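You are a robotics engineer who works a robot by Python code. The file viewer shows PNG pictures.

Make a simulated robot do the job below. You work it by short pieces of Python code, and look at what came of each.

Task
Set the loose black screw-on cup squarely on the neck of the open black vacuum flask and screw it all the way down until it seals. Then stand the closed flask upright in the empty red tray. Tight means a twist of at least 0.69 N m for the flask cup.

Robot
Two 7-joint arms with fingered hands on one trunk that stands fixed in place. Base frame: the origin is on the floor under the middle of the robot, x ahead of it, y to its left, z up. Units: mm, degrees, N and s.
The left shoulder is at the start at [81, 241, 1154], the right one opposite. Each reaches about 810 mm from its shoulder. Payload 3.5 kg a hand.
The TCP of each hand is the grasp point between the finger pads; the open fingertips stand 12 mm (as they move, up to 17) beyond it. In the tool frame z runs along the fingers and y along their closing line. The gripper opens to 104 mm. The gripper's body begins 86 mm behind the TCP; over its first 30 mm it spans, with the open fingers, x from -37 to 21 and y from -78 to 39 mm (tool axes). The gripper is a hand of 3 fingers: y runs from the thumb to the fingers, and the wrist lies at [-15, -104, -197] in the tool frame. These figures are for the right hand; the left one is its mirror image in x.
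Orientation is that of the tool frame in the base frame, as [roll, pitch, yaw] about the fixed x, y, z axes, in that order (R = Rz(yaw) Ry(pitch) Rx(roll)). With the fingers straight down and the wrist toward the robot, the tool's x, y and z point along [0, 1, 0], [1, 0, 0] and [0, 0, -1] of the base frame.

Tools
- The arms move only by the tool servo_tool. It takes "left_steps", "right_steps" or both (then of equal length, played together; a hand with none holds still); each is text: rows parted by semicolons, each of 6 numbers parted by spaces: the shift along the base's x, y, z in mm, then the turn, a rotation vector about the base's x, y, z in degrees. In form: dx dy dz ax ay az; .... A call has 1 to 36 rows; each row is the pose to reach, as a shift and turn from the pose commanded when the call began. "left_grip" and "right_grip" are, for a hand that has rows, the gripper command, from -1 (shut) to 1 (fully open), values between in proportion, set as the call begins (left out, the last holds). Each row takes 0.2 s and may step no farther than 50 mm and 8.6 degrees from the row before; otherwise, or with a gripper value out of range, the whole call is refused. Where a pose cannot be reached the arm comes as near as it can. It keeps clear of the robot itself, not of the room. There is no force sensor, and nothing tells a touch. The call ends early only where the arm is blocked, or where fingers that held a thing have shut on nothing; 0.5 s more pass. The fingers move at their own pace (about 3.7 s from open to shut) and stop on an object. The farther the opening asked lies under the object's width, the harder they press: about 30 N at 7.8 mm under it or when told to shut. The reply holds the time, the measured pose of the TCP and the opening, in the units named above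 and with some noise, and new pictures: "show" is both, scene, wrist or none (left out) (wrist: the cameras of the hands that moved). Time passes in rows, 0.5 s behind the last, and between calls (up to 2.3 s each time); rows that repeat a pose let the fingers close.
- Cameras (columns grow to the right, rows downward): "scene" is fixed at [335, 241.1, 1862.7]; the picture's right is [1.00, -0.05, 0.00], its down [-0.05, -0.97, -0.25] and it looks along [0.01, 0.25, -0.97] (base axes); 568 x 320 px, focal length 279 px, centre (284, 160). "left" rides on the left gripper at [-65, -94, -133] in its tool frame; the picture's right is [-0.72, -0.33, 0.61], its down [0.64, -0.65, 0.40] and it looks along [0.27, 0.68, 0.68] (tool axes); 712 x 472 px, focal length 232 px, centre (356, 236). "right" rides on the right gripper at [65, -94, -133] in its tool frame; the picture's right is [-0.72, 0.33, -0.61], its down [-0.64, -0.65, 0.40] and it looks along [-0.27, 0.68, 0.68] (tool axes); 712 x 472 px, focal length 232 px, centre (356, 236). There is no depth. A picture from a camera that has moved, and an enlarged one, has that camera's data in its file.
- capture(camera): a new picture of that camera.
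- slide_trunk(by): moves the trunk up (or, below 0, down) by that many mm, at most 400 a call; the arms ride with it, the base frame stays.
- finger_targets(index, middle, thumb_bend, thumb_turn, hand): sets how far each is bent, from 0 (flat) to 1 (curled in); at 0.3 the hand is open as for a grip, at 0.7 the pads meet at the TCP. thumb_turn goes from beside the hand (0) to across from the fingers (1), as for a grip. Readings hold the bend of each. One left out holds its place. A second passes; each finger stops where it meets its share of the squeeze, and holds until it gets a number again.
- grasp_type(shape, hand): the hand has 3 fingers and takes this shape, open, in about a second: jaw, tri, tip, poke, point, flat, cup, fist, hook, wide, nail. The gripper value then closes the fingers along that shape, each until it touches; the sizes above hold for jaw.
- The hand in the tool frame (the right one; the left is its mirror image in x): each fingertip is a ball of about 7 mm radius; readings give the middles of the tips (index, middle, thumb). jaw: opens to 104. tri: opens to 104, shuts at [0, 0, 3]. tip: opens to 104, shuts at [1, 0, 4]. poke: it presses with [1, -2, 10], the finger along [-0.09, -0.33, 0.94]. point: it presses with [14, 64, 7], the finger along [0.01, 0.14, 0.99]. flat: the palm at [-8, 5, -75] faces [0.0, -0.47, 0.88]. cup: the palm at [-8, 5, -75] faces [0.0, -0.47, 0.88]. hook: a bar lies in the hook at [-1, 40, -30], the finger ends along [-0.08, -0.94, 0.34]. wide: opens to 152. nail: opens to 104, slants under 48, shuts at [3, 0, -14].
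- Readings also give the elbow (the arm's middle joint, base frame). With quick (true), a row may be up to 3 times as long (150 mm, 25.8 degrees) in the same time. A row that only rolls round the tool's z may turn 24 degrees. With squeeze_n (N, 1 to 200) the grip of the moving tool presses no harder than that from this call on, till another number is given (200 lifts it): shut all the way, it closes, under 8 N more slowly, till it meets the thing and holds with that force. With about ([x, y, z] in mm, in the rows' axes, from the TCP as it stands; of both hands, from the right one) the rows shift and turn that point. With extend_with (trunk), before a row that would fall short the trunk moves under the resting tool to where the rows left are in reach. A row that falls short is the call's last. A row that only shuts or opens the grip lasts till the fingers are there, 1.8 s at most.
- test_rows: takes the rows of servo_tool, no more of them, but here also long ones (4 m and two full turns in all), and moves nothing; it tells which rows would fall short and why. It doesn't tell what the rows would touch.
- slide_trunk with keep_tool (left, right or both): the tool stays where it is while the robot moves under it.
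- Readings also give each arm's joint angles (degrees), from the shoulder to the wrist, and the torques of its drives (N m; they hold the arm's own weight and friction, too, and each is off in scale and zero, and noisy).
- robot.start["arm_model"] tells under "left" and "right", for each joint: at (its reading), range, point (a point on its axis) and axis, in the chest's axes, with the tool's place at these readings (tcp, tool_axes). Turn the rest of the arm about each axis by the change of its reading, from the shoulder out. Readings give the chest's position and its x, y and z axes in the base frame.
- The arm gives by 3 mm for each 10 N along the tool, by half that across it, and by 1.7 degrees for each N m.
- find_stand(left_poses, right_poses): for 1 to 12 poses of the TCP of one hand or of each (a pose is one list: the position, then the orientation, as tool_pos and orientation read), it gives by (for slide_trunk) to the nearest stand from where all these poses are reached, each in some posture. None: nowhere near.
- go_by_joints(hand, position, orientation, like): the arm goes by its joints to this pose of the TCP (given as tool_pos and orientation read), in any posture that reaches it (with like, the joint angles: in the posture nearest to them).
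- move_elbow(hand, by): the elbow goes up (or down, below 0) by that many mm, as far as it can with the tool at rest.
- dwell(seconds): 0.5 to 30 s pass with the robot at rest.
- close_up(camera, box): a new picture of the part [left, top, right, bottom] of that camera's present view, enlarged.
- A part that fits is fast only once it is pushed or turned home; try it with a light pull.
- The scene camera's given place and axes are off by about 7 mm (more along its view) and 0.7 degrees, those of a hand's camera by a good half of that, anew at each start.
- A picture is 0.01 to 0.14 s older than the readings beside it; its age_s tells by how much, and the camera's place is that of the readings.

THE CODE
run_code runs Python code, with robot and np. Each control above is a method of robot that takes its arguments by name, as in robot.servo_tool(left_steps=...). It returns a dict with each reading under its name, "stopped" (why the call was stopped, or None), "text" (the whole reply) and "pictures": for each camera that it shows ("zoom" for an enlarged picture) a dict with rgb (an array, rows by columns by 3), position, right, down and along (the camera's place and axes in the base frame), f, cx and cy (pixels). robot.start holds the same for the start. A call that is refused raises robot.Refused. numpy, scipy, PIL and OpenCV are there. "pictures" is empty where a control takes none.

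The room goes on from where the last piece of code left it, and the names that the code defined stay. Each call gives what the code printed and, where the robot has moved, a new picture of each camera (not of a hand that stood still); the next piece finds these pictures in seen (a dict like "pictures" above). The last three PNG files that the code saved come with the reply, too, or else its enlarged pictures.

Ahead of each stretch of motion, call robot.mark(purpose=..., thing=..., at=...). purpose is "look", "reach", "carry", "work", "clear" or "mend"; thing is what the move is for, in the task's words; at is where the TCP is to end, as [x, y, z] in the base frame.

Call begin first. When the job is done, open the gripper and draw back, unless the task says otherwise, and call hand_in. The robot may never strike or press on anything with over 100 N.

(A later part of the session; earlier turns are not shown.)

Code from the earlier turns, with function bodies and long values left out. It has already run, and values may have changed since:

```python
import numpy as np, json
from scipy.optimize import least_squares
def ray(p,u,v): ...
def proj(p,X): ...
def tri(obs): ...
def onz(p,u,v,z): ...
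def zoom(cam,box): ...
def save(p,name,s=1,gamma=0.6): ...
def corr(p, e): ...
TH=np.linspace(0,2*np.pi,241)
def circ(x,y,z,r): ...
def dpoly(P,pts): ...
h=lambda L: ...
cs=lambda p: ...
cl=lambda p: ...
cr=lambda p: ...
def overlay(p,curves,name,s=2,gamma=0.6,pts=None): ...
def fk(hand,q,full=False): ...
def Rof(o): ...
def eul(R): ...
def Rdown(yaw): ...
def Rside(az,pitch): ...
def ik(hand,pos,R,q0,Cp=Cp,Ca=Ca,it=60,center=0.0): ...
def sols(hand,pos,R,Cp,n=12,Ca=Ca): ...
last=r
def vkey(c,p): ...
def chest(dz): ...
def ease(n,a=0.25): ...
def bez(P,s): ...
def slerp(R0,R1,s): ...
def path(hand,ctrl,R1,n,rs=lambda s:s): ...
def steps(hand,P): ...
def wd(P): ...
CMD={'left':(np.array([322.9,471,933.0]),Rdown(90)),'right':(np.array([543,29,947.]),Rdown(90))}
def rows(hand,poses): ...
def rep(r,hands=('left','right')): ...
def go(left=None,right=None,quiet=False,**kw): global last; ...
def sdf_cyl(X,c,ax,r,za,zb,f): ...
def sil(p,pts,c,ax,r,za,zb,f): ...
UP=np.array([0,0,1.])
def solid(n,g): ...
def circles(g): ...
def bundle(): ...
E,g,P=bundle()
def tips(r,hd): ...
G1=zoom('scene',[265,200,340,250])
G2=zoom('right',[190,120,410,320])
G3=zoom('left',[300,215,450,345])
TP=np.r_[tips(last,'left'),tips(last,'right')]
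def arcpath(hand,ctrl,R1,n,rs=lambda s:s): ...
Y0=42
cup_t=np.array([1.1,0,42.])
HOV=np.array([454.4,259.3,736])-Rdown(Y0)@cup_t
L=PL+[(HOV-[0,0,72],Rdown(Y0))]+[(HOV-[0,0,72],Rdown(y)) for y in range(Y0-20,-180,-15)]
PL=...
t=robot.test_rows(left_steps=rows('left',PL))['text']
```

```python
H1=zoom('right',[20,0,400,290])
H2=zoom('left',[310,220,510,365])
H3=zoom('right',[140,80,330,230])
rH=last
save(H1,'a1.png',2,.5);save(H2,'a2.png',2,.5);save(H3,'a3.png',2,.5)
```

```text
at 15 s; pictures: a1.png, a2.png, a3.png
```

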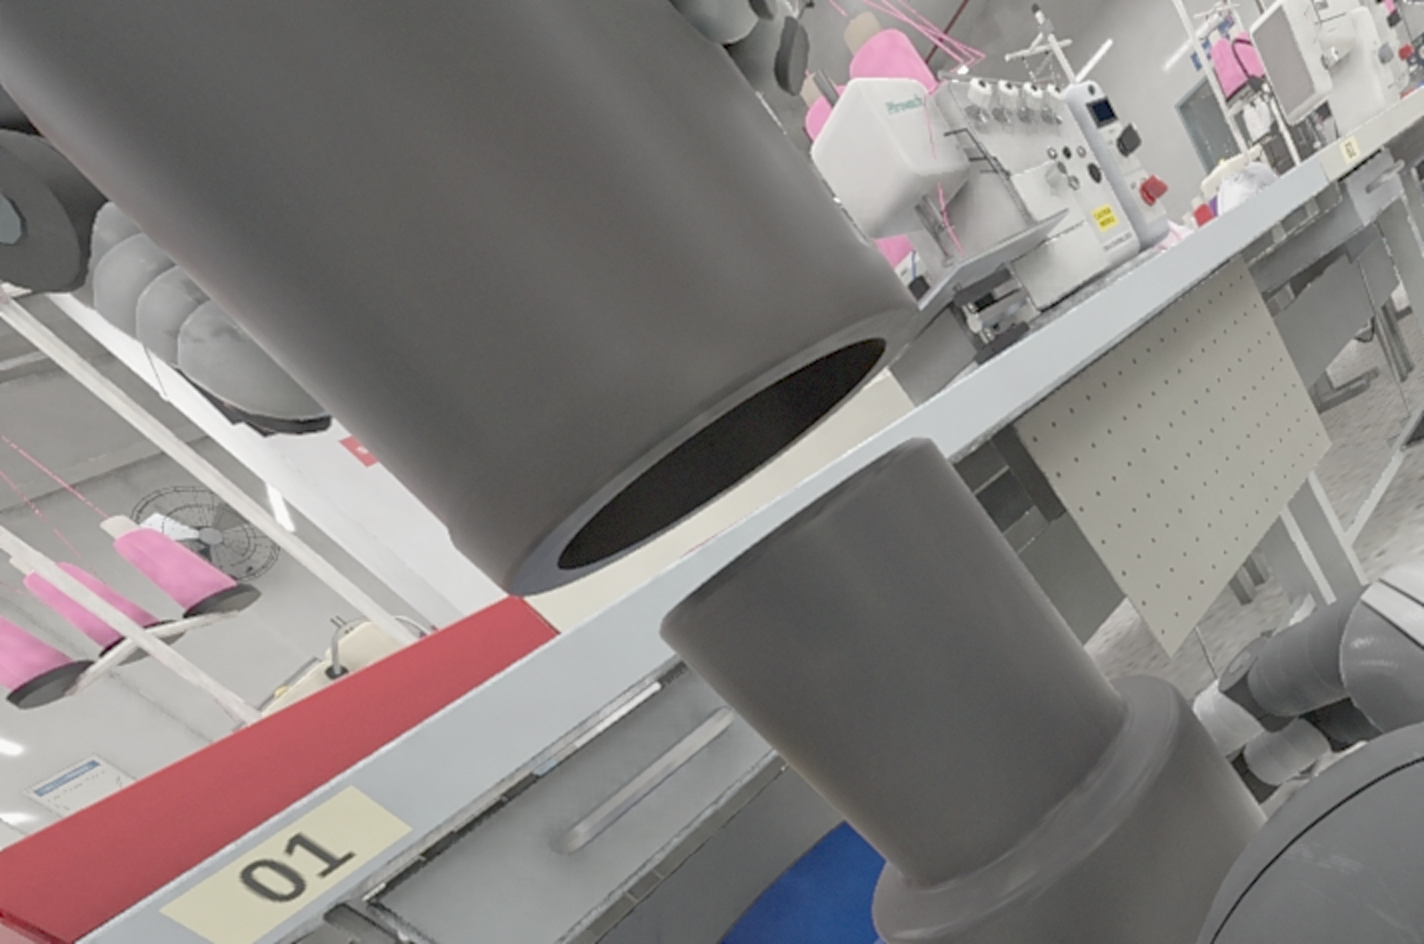

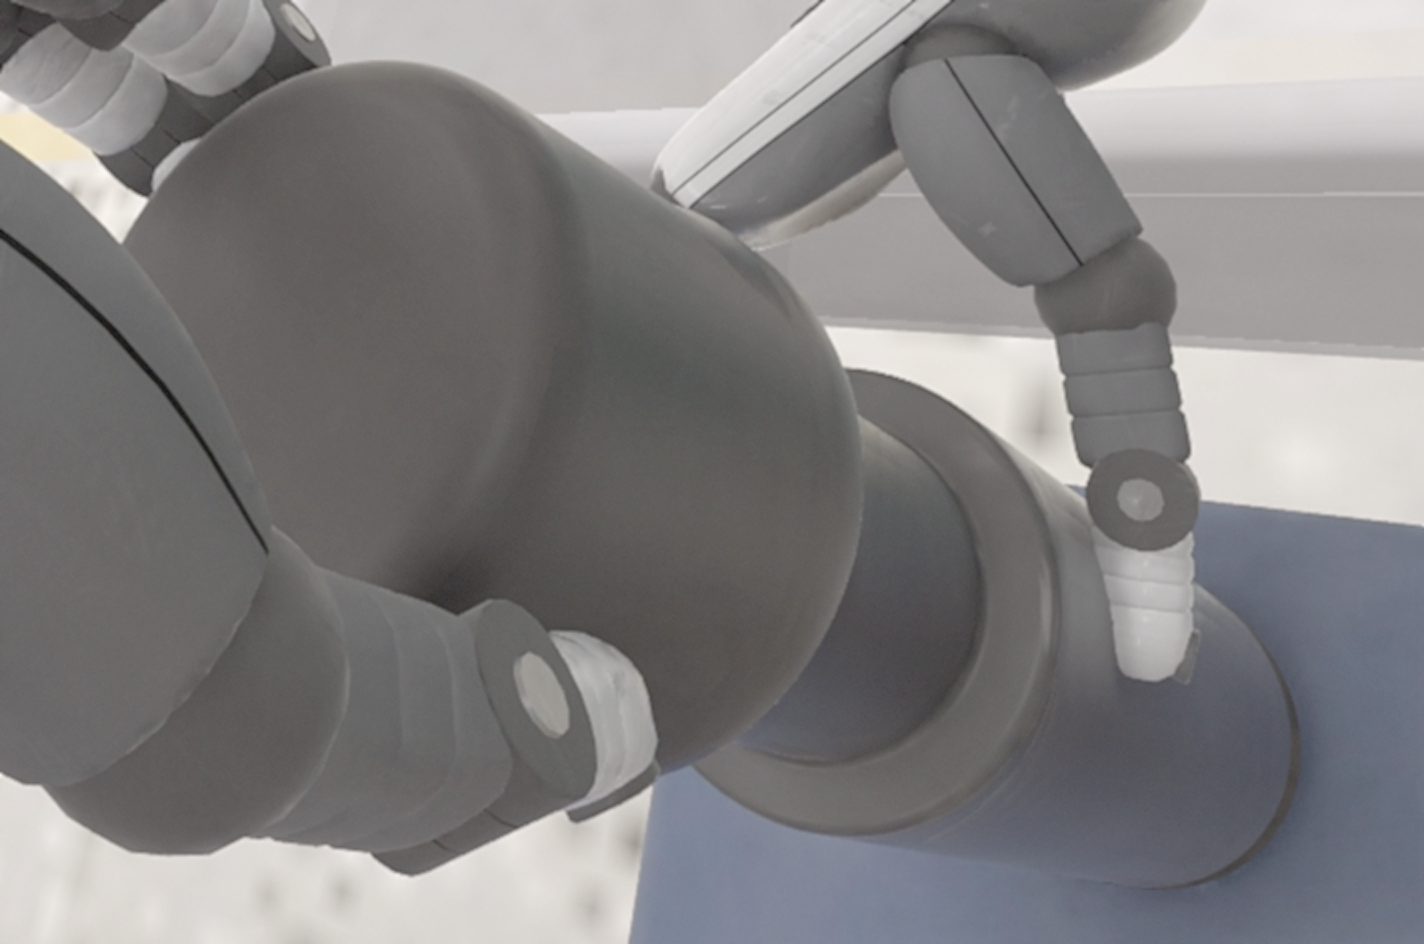

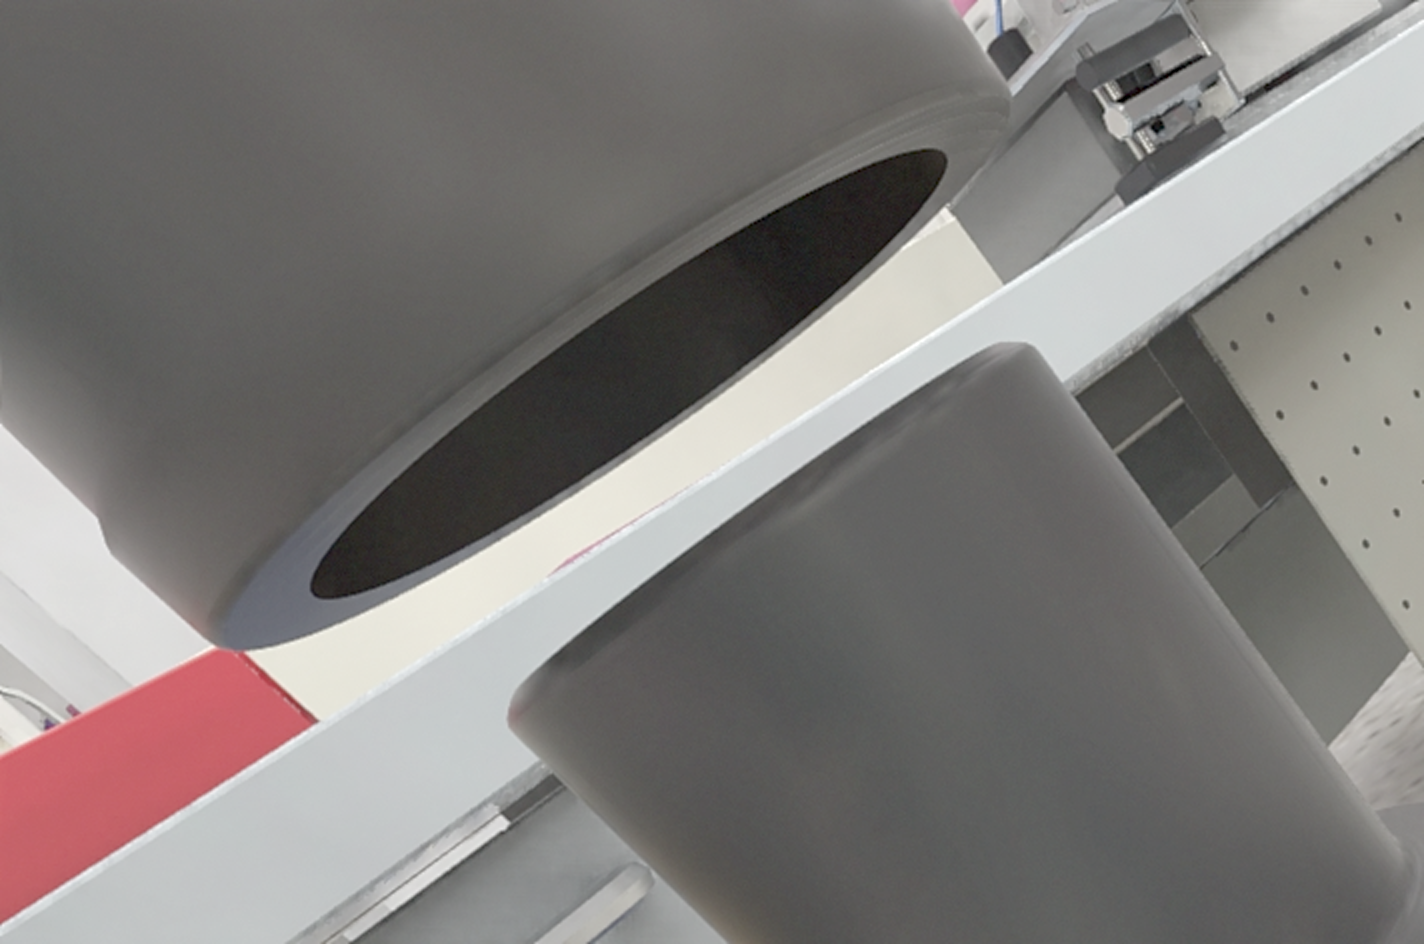

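```python
from scipy.ndimage import gaussian_filter,map_coordinates
def refine(p,pts,w=2.0):
    im=(p['rgb']/255.)**0.5;gx=np.stack([gaussian_filter(im[...,k],1.0,order=(0,1)) for k in range(3)]);gy=np.stack([gaussian_filter(im[...,k],1.0,order=(1,0)) for k in range(3)])
    M=np.sqrt((gx**2+gy**2).sum(0));a=gaussian_filter((gx*gx).sum(0),2);b=gaussian_filter((gx*gy).sum(0),2);c=gaussian_filter((gy*gy).sum(0),2);out=[]
    for u,v in pts:
        i,j=min(int(v),M.shape[0]-1),min(int(u),M.shape[1]-1);th=0.5*np.arctan2(2*b[i,j],a[i,j]-c[i,j]);t=np.linspace(-w,w,41)
        m=map_coordinates(M,[v-.5+t*np.sin(th),u-.5+t*np.cos(th)],order=3,mode='nearest');k=m.argmax();k=k if 0<k<40 else 20
        out.append([u+t[k]*np.cos(th),v+t[k]*np.sin(th)])
    return np.array(out)
def circ3(c,ax,z,r):
    e1=np.cross([0,1,0],ax);e1/=np.linalg.norm(e1);e2=np.cross(ax,e1)
    return c+ax*z+r*(np.cos(TH)[:,None]*e1+np.sin(TH)[:,None]*e2)
def axof(a,b): v=np.array([np.tan(np.radians(a)),np.tan(np.radians(b)),1]);return v/np.linalg.norm(v)
def mk(L): return [(n,c,p,refine(p,h(q))) for n,c,p,q in L]
OB=mk([('cin','right',H3,[(311,587),(330,599),(400,474),(500,389),(600,318),(700,252),(800,195),(920,148),(948,162),(900,233),(800,321),(700,399),(600,466),(500,527),(400,579)]),
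('lip','right',H3,[(130,570),(190,622),(245,650),(300,637),(1010,115),(985,165),(990,60),(965,22)]),
('wall','right',H1,[(30,120),(240,325),(340,421),(420,497),(770,115),(830,197)]),
('neck','right',H3,[(507,715),(560,657),(700,547),(850,436),(1010,342),(1060,383),(1200,570),(1330,750),(550,771),(640,860),(710,929)]),
('neck','right',H1,[(800,780),(870,850)]),
('body','right',H1,[(1205,735),(1250,798)]),
('wall','left',H2,[(135,225),(260,96),(390,60),(480,83),(600,158),(640,184)]),
('lip','left',H2,[(800,300),(835,350),(863,480),(845,590),(800,675),(750,727),(680,768)]),
('nb','left',H2,[(900,440),(960,505),(985,595),(950,698),(900,742),(820,764),(760,752)]),
('body','left',H2,[(880,373),(950,402),(1040,467),(720,787),(780,823),(900,850),(1050,874),(1160,888),(1260,843),(1300,740),(1260,640)])])
Q0=dict(kx=454.4,ky=259.3,kz=736,ka=0,kb=0,nx=454.4,ny=259.3,nz=722,na=0,nb=0,rci=29,rl=36,hl=12,rw=35,hc=62,fc=7,rn=27.4,hn=59,rb=37.6,hs=61,hf=253)
QS=dict(rci=(29,2),rl=(36,1),hl=(12,2),rw=(35,1),hc=(62,2),fc=(7,1.5),rn=(27.4,.3),hn=(59,1),rb=(37.6,.3),hs=(61,1),hf=(253,1.5))
def model(n,q):
    K=np.array([q['kx'],q['ky'],q['kz']]);ka=axof(q['ka'],q['kb']);N=np.array([q['nx'],q['ny'],q['nz']]);na=axof(q['na'],q['nb'])
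    return {'cin':lambda:circ3(K,ka,0,q['rci']),'nb':lambda:circ3(N,na,-q['hn'],q['rn']),'lip':lambda:(K,ka,q['rl'],0,q['hl'],1.),'wall':lambda:(K,ka,q['rw'],-20,q['hc'],q['fc']),'neck':lambda:(N,na,q['rn'],-80,0,2.5),'body':lambda:(N,na,q['rb'],-q['hf'],-q['hs'],1.)}[n]()
def fit(OB,Q0,QS):
    ks=list(Q0)
    def res(x,v=False):
        q=dict(zip(ks,x));e={'left':x[-12:-6],'right':x[-6:]}
        r=[x[-12:]/np.tile([1.2,1.2,1.5,.2,.2,.2],2),[(q[k]-m)/s for k,(m,s) in QS.items()]]
        for n,c,p,pts in OB:
            pc=corr(p,E[c]+e[c]);m=model(n,q)
            d=sil(pc,pts,*m) if isinstance(m,tuple) else dpoly(proj(pc,m),pts)*((m.mean(0)-pc['position'])@pc['along'])/p['f']
            if v:print(n,c,np.round(d,2))
            r.append(d/0.2)
        return np.concatenate(r)
    jac=lambda x:np.stack([(res(x+0.01*np.eye(len(x))[i])-res(x-0.01*np.eye(len(x))[i]))/0.02 for i in range(len(x))],1)
    s=least_squares(res,np.r_[[Q0[k] for k in ks],np.zeros(12)],jac=jac,loss='soft_l1',max_nfev=25)
    res(s.x,True);sd=np.sqrt(np.diag(np.linalg.pinv(s.jac.T@s.jac)));q=dict(zip(ks,s.x))
    print({k:(round(q[k],2),round(sd[i],2)) for i,k in enumerate(ks)},np.round(s.x[-12:],2))
    return q,{'left':E['left']+s.x[-12:-6],'right':E['right']+s.x[-6:]}
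q,E2=fit(OB,Q0,QS)
print('cup mouth in tool',Rof(rH['left_orientation']).T@(np.array([q['kx'],q['ky'],q['kz']])-rH['left_tool_pos']))
```

```text
cin right [-0.05 -0.06  0.06  0.04  0.01  0.04  0.04 -0.01  0.01  0.07  0.07  0.04  0.03  0.   -0.02]
lip right [ 0.07  0.06 -0.03  0.01 -0.15  0.04  0.16 -0.  ]
wall right [-0.22 -0.57  0.35  0.77 -0.09  0.32]
neck right [-0.11  0.01  0.03  0.25 -0.09 -0.02 -0.   -0.23 -0.13 -0.34 -0.26]
neck right [0.13 0.24]
body right [-0.07  0.26]
wall left [ 0.03  0.39 -0.25 -0.7  -0.04  0.13]
lip left [-0.33  0.11  0.1   0.19  0.03 -0.19 -0.4 ]
nb left [-0.16  0.37  0.27 -0.39 -0.03  0.51  0.99]
body left [-0.   -0.    0.16 -0.14 -0.19 -0.05  0.82 -0.05 -0.42  0.57 -0.21]
{'kx': (455.0, 1.15), 'ky': (259.72, 1.1), 'kz': (735.13, 1.14), 'ka': (-0.05, 0.22), 'kb': (-0.05, 0.21), 'nx': (454.68, 1.15), 'ny': (260.1, 1.1), 'nz': (721.8, 1.15), 'na': (-0.28, 0.2), 'nb': (0.09, 0.18), 'rci': (30.13, 0.24), 'rl': (37.41, 0.26), 'hl': (12.0, 2.0), 'rw': (35.35, 0.28), 'hc': (64.17, 1.62), 'fc': (9.77, 2.37), 'rn': (27.35, 0.17), 'hn': (59.36, 0.76), 'rb': (37.42, 0.21), 'hs': (62.68, 1.2), 'hf': (252.43, 1.62)} [-0.03 -0.24  0.79  0.01 -0.05  0.05 -0.55  0.11 -0.01 -0.07  0.01 -0.02]
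cup mouth in tool [ 1.15983974  0.43036013 42.67228174]
at 15 s; pictures: none, as the robot has not moved
```

```python
cup_t=np.array([1.16,0.43,42.7])
base=CMD['left'][0]+[-0.3,0.4,0]      # commanded TCP for mouth z = 735.1
def at_mouth(z): return base+[0,0,z-735.1]
for z,n in [(692,6),(676,3),(669,2)]:
    r=go(path('left',[at_mouth(z)],Rdown(Y0),n))
    lag=r['left_tool_pos'][2]-CMD['left'][0][2]
    print(z,'lag',round(lag,1))
    if lag>1.8 or r['stopped']:break
I1=zoom('right',[140,80,420,330]);save(I1,'a1.png',2,.5)
```

```text
left pos [453.5, 258.3, 734.5] dp [ 0.2 -0.7 -0.4] dR [ 0.08  0.21 -0.3 ] w 59.5
   q [-17.1, 90.8, 37.7, 140.1, 85.7, -50.5, 3.3] tq [4.86, 4.64, 6.06, -0.36, 0.06, 0.52, 0.14] tips [[-4.5, 40.8, 3.8], [11.1, 40.6, 2.9], [-0.1, -39.2, 3.1]]
right pos [454.8, 255.6, 621.7] dp [-0.1 -0.8  0.9] dR [ 0.31 -0.02  0.21] w 60.0
   q [35.4, -4.7, -58.3, 86.5, -162.3, 18.4, -109.9] tq [6.04, -6.0, 2.43, 5.07, 0.03, -0.79, -0.15] tips [[6.2, 39.8, 3.9], [-10.4, 40.6, 4.5], [-0.1, -39.0, 2.8]]
   t 16.3 stopped None chest [147.3, 0.5, 954.0]
692 lag -0.4
left pos [454.3, 258.6, 719.7] dp [ 1.  -0.4  0.8] dR [ 0.08  0.21 -0.3 ] w 59.3
   q [-18.9, 91.2, 35.6, 139.6, 82.9, -47.7, 3.3] tq [5.4, 5.23, 6.36, -0.64, 0.04, 0.6, 0.06] tips [[-4.5, 40.8, 3.8], [11.1, 40.6, 2.9], [-0.1, -39.2, 3.1]]
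right pos [455.0, 255.5, 621.7] dp [ 0.1 -0.9  0.9] dR [ 0.31 -0.02  0.21] w 60.0
   q [35.4, -4.7, -58.2, 86.5, -162.3, 18.4, -109.9] tq [6.32, -6.39, 2.1, 5.15, 0.1, -0.7, -0.17] tips [[6.2, 39.8, 3.9], [-10.4, 40.6, 4.5], [-0.1, -39.0, 2.8]]
   t 17.2 stopped None chest [147.4, 0.5, 954.0]
676 lag 0.8
left pos [453.3, 258.3, 713.5] dp [ 0.  -0.7  1.6] dR [0.22 0.06 0.  ] w 59.2
   q [-19.6, 91.4, 34.7, 139.6, 81.5, -46.6, 3.7] tq [4.29, 5.02, 5.43, -0.63, -0.12, 0.24, 0.04] tips [[-4.5, 40.8, 3.8], [11.1, 40.6, 2.9], [-0.1, -39.2, 3.1]]
right pos [455.0, 255.2, 621.7] dp [ 0.1 -1.2  0.9] dR [ 0.31 -0.02  0.21] w 59.7
   q [35.4, -4.7, -58.2, 86.4, -162.2, 18.3, -109.9] tq [5.77, -6.67, 1.47, 5.42, 0.17, -0.8, -0.1] tips [[6.2, 39.8, 3.9], [-11.5, 41.9, 3.5], [0.5, -39.3, 2.6]]
   t 18.1 stopped None chest [147.0, 0.4, 954.2]
669 lag 1.6
at 18 s; pictures: scene, left, a1.png
```

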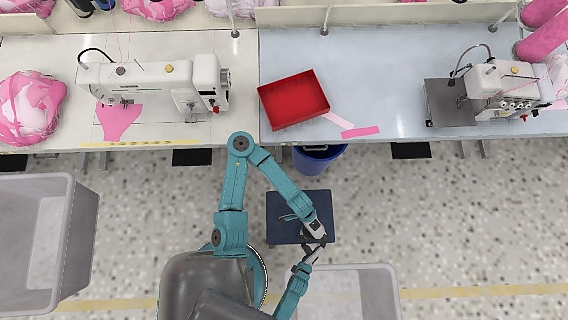

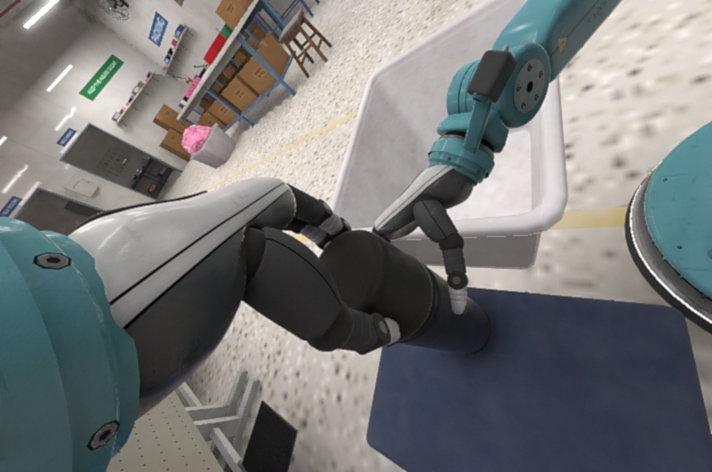

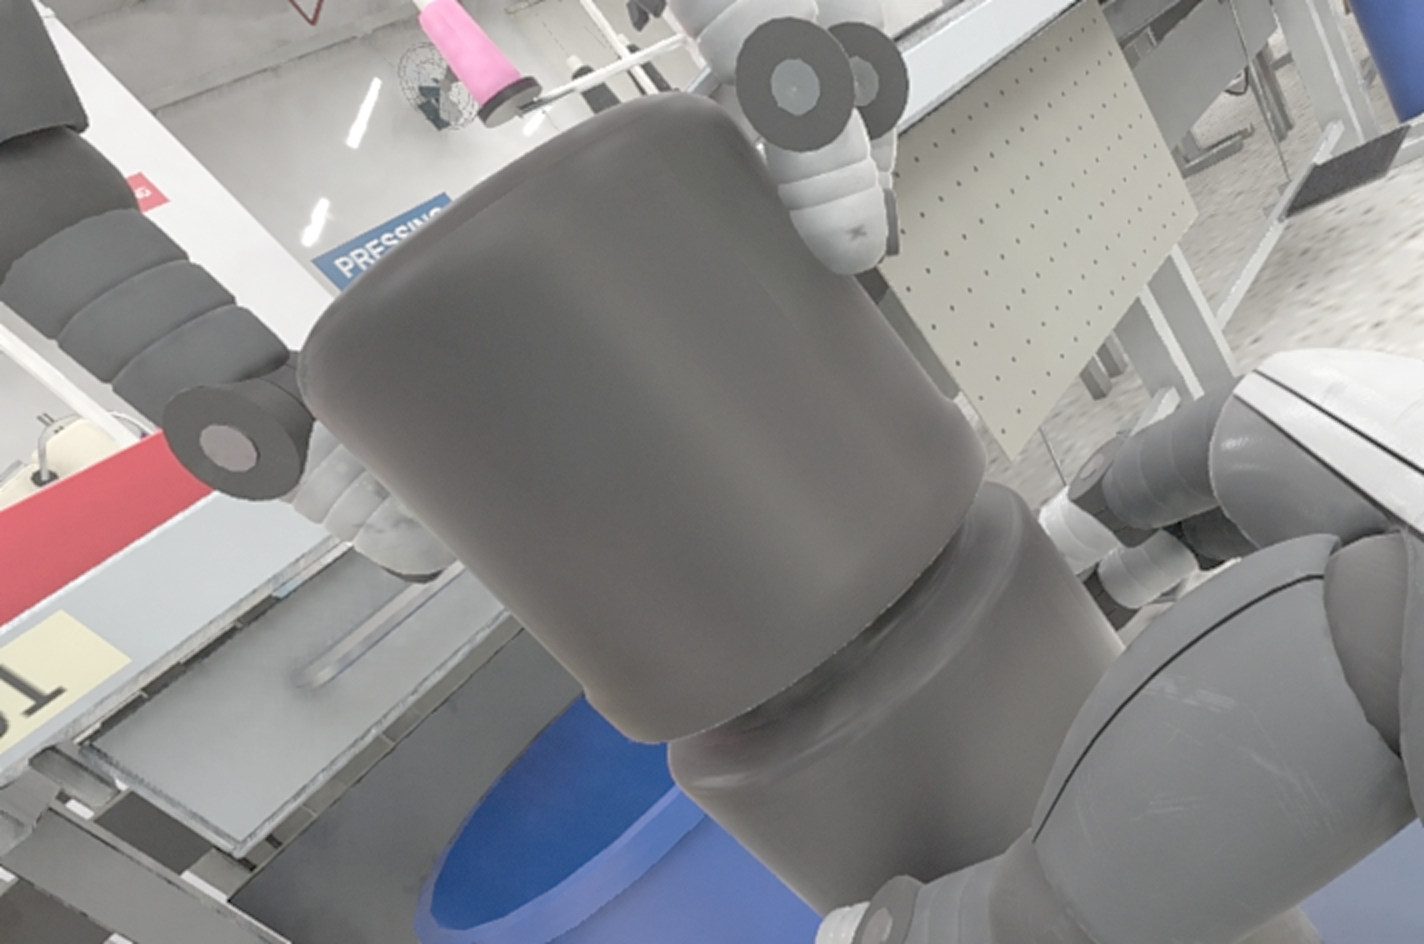

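```python
BOX=[140,80,420,330]
ptsI={'top':h([(340,295),(450,201),(560,134),(620,106)]),'low':h([(700,733),(780,692),(860,633),(930,565)]),'side':h([(480,582),(540,646),(880,311),(925,372)]),'fl':h([(668,760),(1003,485),(720,822),(790,885),(1070,565),(1110,625)])}
def cupz(p,guess,show=None):
    pc=corr(p,E2['right']);K=np.array([q['nx'],q['ny'],0]);out={}
    for nm,zz in (('top',63),('low',0)):
        # shift the seed points with the guessed height
        o=pc['position'];n=(o-K)*[1,1,0];n/=np.linalg.norm(n);X=K+n*(28 if nm=='top' else 33)
        d=proj(pc,X+[0,0,guess+zz])[0]-proj(corr(I1,E2['right']),X+[0,0,670.8+zz])[0]
        pts=refine(p,ptsI[nm]+d,5)
        f=(lambda z:sil(pc,pts,K+[0,0,z[0]],UP,q['rw'],-20,q['hc'],q['fc'])) if nm=='top' else (lambda z:dpoly(proj(pc,circ(K[0],K[1],z[0]+.3,q['rl']-.3)),pts))
        out[nm]=round(least_squares(f,[guess],diff_step=1e-5,loss='soft_l1',f_scale=.3).x[0],2);out[nm+'_p']=pts
    fl=refine(p,ptsI['fl'],5);sd=refine(p,ptsI['side'],5)
    print('cup z top',out['top'],'low',out['low'],'side',np.round(sil(pc,sd,K+[0,0,guess],UP,q['rw'],-20,q['hc'],q['fc']),2),'flask',np.round(sil(pc,fl,*model('body',q)),2))
    return out
o=cupz(I1,670.8)
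def wrench(r,hd):
    T,A,pts,axs=fk(hd,r[hd+'_joint angles'],True);Ca=np.array(r['chest axes']).T
    return np.r_[Ca@np.cross(axs,T-pts).T/1000,Ca@axs.T]
print(np.round(wrench(last,'left'),2));print(np.round(wrench(last,'right'),2))
```

```text
cup z top 672.14 low 670.37 side [-0.58  0.22  0.95  1.49] flask [0.97 0.51 0.49 0.65 0.37 0.64]
[[ 0.23  0.01  0.23 -0.28 -0.14  0.12 -0.02]
 [-0.   -0.03 -0.01 -0.29 -0.12 -0.16 -0.03]
 [ 0.29  0.01  0.29  0.04  0.01  0.1   0.01]
 [ 0.    0.72 -0.02 -0.16 -0.63 -0.78 -0.4 ]
 [-1.    0.   -1.    0.02  0.77 -0.63  0.45]
 [-0.   -0.69 -0.02 -0.99  0.12 -0.04  0.8 ]]
[[ 0.32  0.1   0.46 -0.04 -0.05 -0.06  0.01]
 [-0.   -0.37 -0.22  0.05  0.03 -0.02  0.  ]
 [ 0.29 -0.49  0.07  0.49  0.05 -0.21  0.04]
 [ 0.   -0.98  0.2   0.84  0.51 -0.85  0.46]
 [-1.    0.    0.08 -0.53  0.85  0.49  0.87]
 [-0.   -0.2  -0.98  0.12  0.11  0.18 -0.2 ]]
at 18 s; pictures: none, as the robot has not moved
```

```python
AX=(CMD['left'][0]+CMD['left'][1]@cup_t)[:2]
state=dict(yaw=Y0,z=669.)
def cp(yaw,z): R=Rdown(yaw);return (np.r_[AX,z+0.2]-R@cup_t,R)
def turn(y1,z1,n,pre=(),**kw):
    y0,z0=state['yaw'],state['z']
    if pre: z0=pre[-1]
    Pz=[cp(y0,z) for z in pre]+[cp(y0+(y1-y0)*s,z0+(z1-z0)*s) for s in ease(n,0.15)]
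    r=go(Pz,**kw);state.update(yaw=y1,z=z1);return r
print(cp(Y0,669)[0],CMD['left'][0])
robot.mark(purpose='work',thing='screw the cup clockwise onto the flask',at=[454,259,707])
try: r=turn(-70,665.7,10,pre=(667,))
except robot.Refused as e:
    print(e);r=turn(-70,665.7,16,pre=(667,))
I2=zoom('right',BOX);save(I2,'a1.png',2,.5);o=cupz(I2,r['left_tool_pos'][2]-42.7)
```

```text
[453.28254069 258.96395633 711.9       ] [453.28254069 258.96395633 711.9       ]
left pos [454.8, 259.5, 712.0] dp [ 0.4 -1.2  3.4] dR [-0.02 -0.22  0.6 ] w 57.6
   q [-42.2, 129.8, 51.6, 105.9, 134.1, -83.4, -119.8] tq [8.29, 0.45, 4.81, -1.02, 0.34, -0.4, -0.01] tips [[-5.2, 39.9, 4.3], [10.4, 40.2, 3.5], [0.5, -40.7, 2.4]]
right pos [455.1, 255.4, 621.8] dp [ 0.2 -1.   1. ] dR [ 0.14 -0.19 -0.07] w 59.3
   q [35.3, -4.7, -58.3, 86.7, -163.5, 18.5, -108.7] tq [6.54, -6.11, 2.48, 5.52, 0.08, -0.96, -0.07] tips [[6.2, 39.8, 3.9], [-10.9, 40.6, 3.7], [-0.1, -39.0, 4.0]]
   t 20.6 stopped None chest [147.4, 0.4, 953.5]
cup z top 670.5 low 667.97 side [-0.82  0.39  0.51  1.05] flask [ 0.25 -0.18  0.57  0.6   0.16  0.53]
at 21 s; pictures: scene, left, a1.png
```

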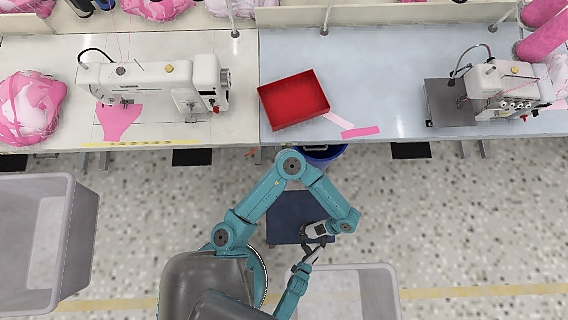

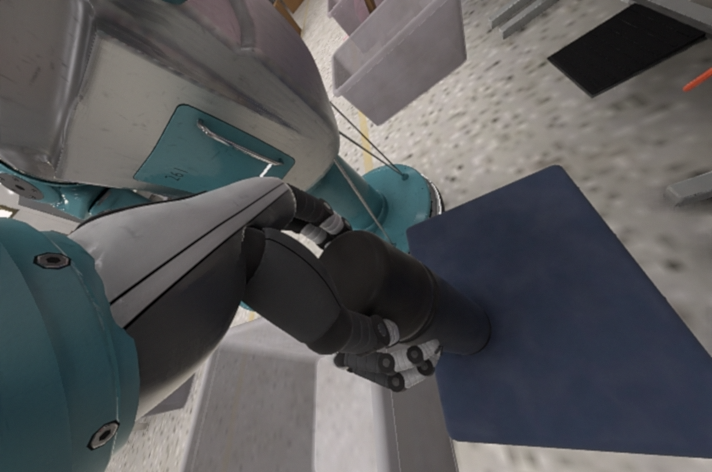

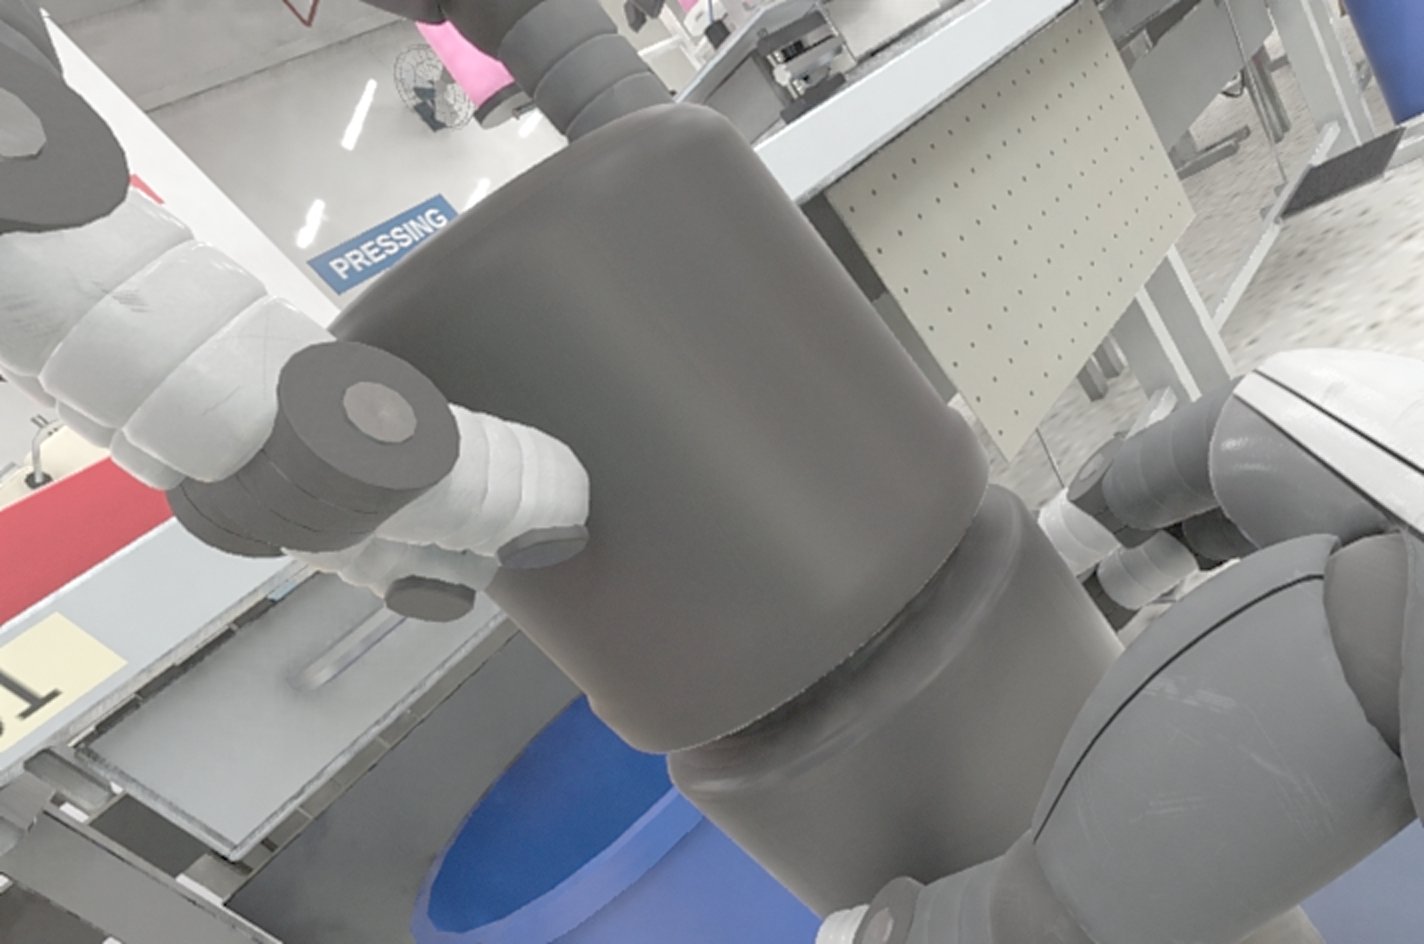

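```python
L=[cp(y,665.7+(y+70)*5/360) for y in range(-80,-175,-5)]
print([y for y in range(-80,-175,-5)])
print(robot.test_rows(left_steps=rows('left',L))['text'])
```

```text
[-80, -85, -90, -95, -100, -105, -110, -115, -120, -125, -130, -135, -140, -145, -150, -155, -160, -165, -170]
every row is in reach
left fingertips at the last pose, as now bent (base frame): [[455.0, 299.0, 704.0], [438.0, 296.0, 704.0], [463.0, 219.0, 705.0]]
at 21 s; pictures: scene
```

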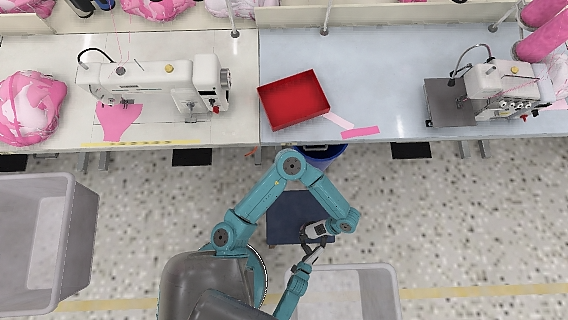

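```python
qq=last['left_joint angles'];c=np.array(last['chest position']);a=np.array(last['chest axes']).T
for y in range(-70,-175,-10):
    qq,e,el=ik('left',*cp(y,668),qq,c,a,center=0.02,it=15);print(y,np.round(qq),round(e,1),np.round(el))
```

```text
-70 [ -43.  130.   52.  106.  134.  -84. -120.] 0.0 [ 366.  458. 1012.]
-80 [ -43.  133.   53.  106.  132.  -87. -126.] 0.0 [ 377.  447. 1014.]
-90 [ -44.  135.   53.  106.  129.  -90. -132.] 0.0 [ 386.  437. 1016.]
-100 [ -44.  137.   54.  107.  126.  -93. -138.] 0.0 [ 393.  428. 1018.]
-110 [ -44.  139.   54.  109.  123.  -95. -143.] 0.0 [ 399.  419. 1020.]
-120 [ -44.  141.   55.  111.  119.  -96. -149.] 0.0 [ 404.  412. 1022.]
-130 [ -44.  142.   55.  113.  115.  -98. -154.] 0.0 [ 407.  406. 1025.]
-140 [ -43.  143.   55.  116.  111.  -98. -160.] 0.0 [ 409.  402. 1028.]
-150 [ -43.  144.   55.  120.  107.  -99. -165.] 0.0 [ 410.  398. 1031.]
-160 [ -42.  145.   55.  124.  102.  -99. -170.] 0.0 [ 410.  397. 1035.]
-170 [ -66.  135.   79.  130.   86. -115. -172.] 32.2 [400. 433. 939.]
at 21 s; pictures: none, as the robot has not moved
```

```python
r=turn(-158,664.7,8)
I3=zoom('right',BOX);save(I3,'a1.png',2,.5);o=cupz(I3,r['left_tool_pos'][2]-42.7)
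```

```text
left pos [456.7, 258.1, 710.4] dp [ 1.  -1.4  2.8] dR [-0.19 -0.08  0.2 ] w 57.6
   q [-42.2, 144.6, 54.7, 122.6, 103.3, -98.6, -169.3] tq [9.28, -0.15, 4.67, -1.56, -0.08, -0.43, 0.01] tips [[-4.6, 39.1, 3.8], [10.4, 40.2, 3.5], [-1.1, -40.1, 3.1]]
right pos [454.1, 257.3, 622.6] dp [-0.8  0.9  1.8] dR [ 0.14 -0.19 -0.07] w 59.3
   q [35.4, -4.8, -58.4, 86.4, -163.5, 18.3, -108.7] tq [5.42, -6.17, 1.49, 5.31, 0.11, -0.73, -0.12] tips [[5.1, 40.1, 3.5], [-10.9, 40.6, 3.7], [-0.1, -39.0, 4.0]]
   t 22.6 stopped None chest [147.0, 0.4, 954.2]
cup z top 668.68 low 667.47 side [-0.81 -0.07  0.52  0.98] flask [ 0.26 -0.18  0.25  0.25  0.12  0.49]
at 23 s; pictures: scene, left, a1.png
```

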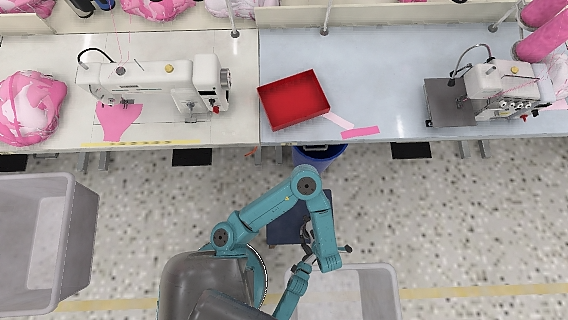

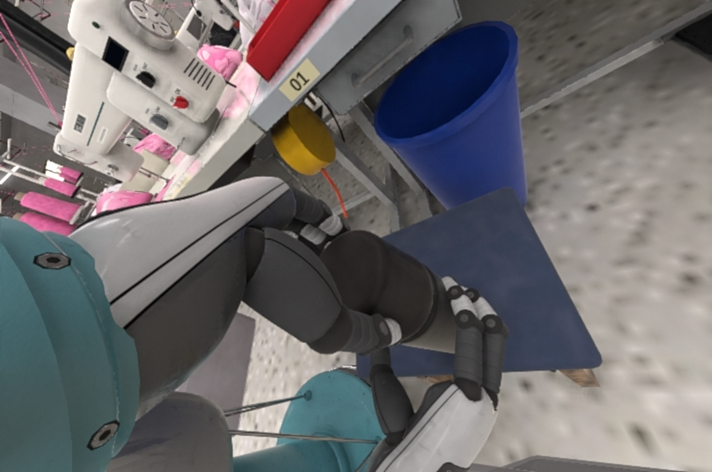

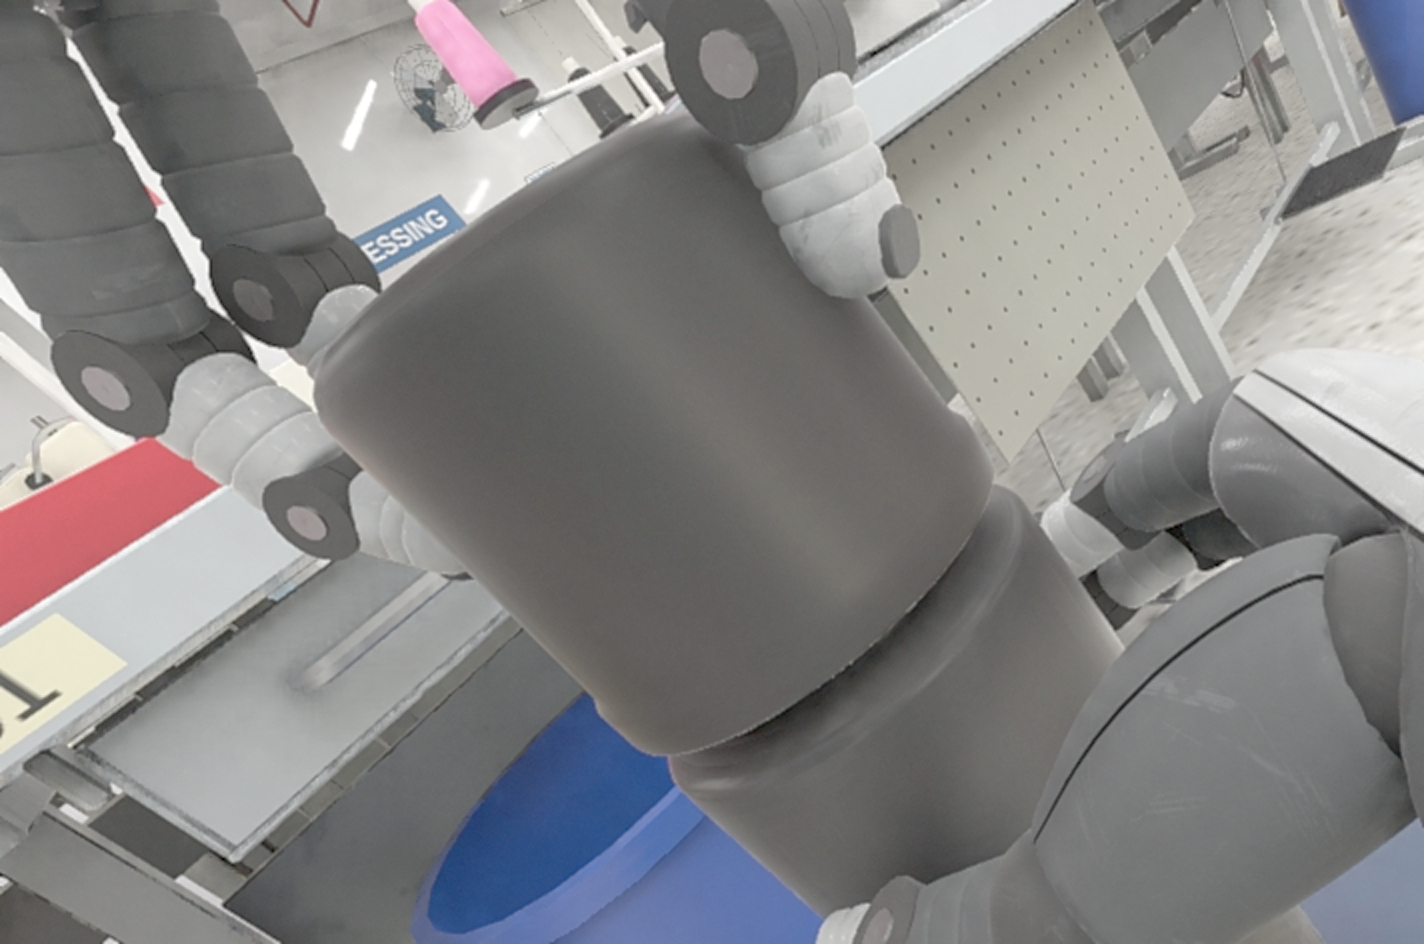

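```python
back=[cp(-158+200*s,664.7+2.6*min(1,s*2)) for s in ease(13,0.15)]
t=robot.test_rows(left_steps=rows('left',back))['text'];print(t,steps('left',back))
if t.startswith('every'):
    r=go([CMD['left']],left_grip=0.75)
    if r['left_gripper_width']>82:
        r=go(back);state.update(yaw=42,z=667.3)
        I4=zoom('right',BOX);save(I4,'a1.png',2,.5);o=cupz(I4,667.7)
```

```text
every row is in reach
left fingertips at the last pose, as now bent (base frame): [[477.0, 225.0, 707.0], [489.0, 236.0, 707.0], [426.0, 287.0, 708.0]] (0.6, 18.1)
left pos [455.4, 259.2, 707.5] dp [-0.3 -0.3 -0.1] dR [-0.13  0.06  0.2 ] w 90.7
   q [-42.5, 144.7, 54.5, 122.7, 103.0, -98.3, -169.1] tq [10.73, 0.27, 5.84, -1.4, 0.08, -0.75, 0.05] tips [[-6.3, 53.6, 4.3], [11.2, 53.3, 4.2], [0.2, -54.0, 3.5]]
right pos [454.1, 257.1, 622.6] dp [-0.8  0.7  1.8] dR [ 0.15 -0.29 -0.06] w 59.3
   q [35.5, -4.7, -58.4, 86.5, -163.4, 18.3, -108.8] tq [5.63, -5.41, 1.88, 4.68, 0.11, -0.45, -0.07] tips [[5.1, 40.1, 3.5], [-10.9, 40.6, 3.7], [-0.1, -39.0, 4.0]]
   t 24.1 stopped None chest [147.2, 0.5, 954.1]
left pos [453.8, 258.3, 710.0] dp [ 0.5 -0.7 -0.2] dR [ 0.13 -0.15  0.2 ] w 90.2
   q [-18.4, 91.3, 32.8, 139.6, 80.7, -46.0, 4.0] tq [5.54, 4.49, 6.24, -0.16, 0.14, 0.37, 0.03] tips [[-6.3, 53.6, 4.3], [11.2, 53.3, 4.2], [0.2, -54.0, 3.5]]
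right pos [454.0, 257.1, 622.6] dp [-0.9  0.7  1.8] dR [ 0.16 -0.29  0.04] w 59.3
   q [35.5, -4.6, -58.5, 86.6, -163.3, 18.3, -108.8] tq [4.91, -5.43, 1.62, 5.22, 0.16, -0.33, -0.09] tips [[5.1, 40.1, 3.5], [-10.9, 40.6, 3.7], [-0.1, -39.0, 4.0]]
   t 27.2 stopped None chest [147.3, 0.5, 953.9]
cup z top 668.58 low 667.15 side [-0.84 -0.06  0.76  1.25] flask [ 0.06 -0.2   0.28  0.26  0.37  0.67]
at 27 s; pictures: scene, left, a1.png
```

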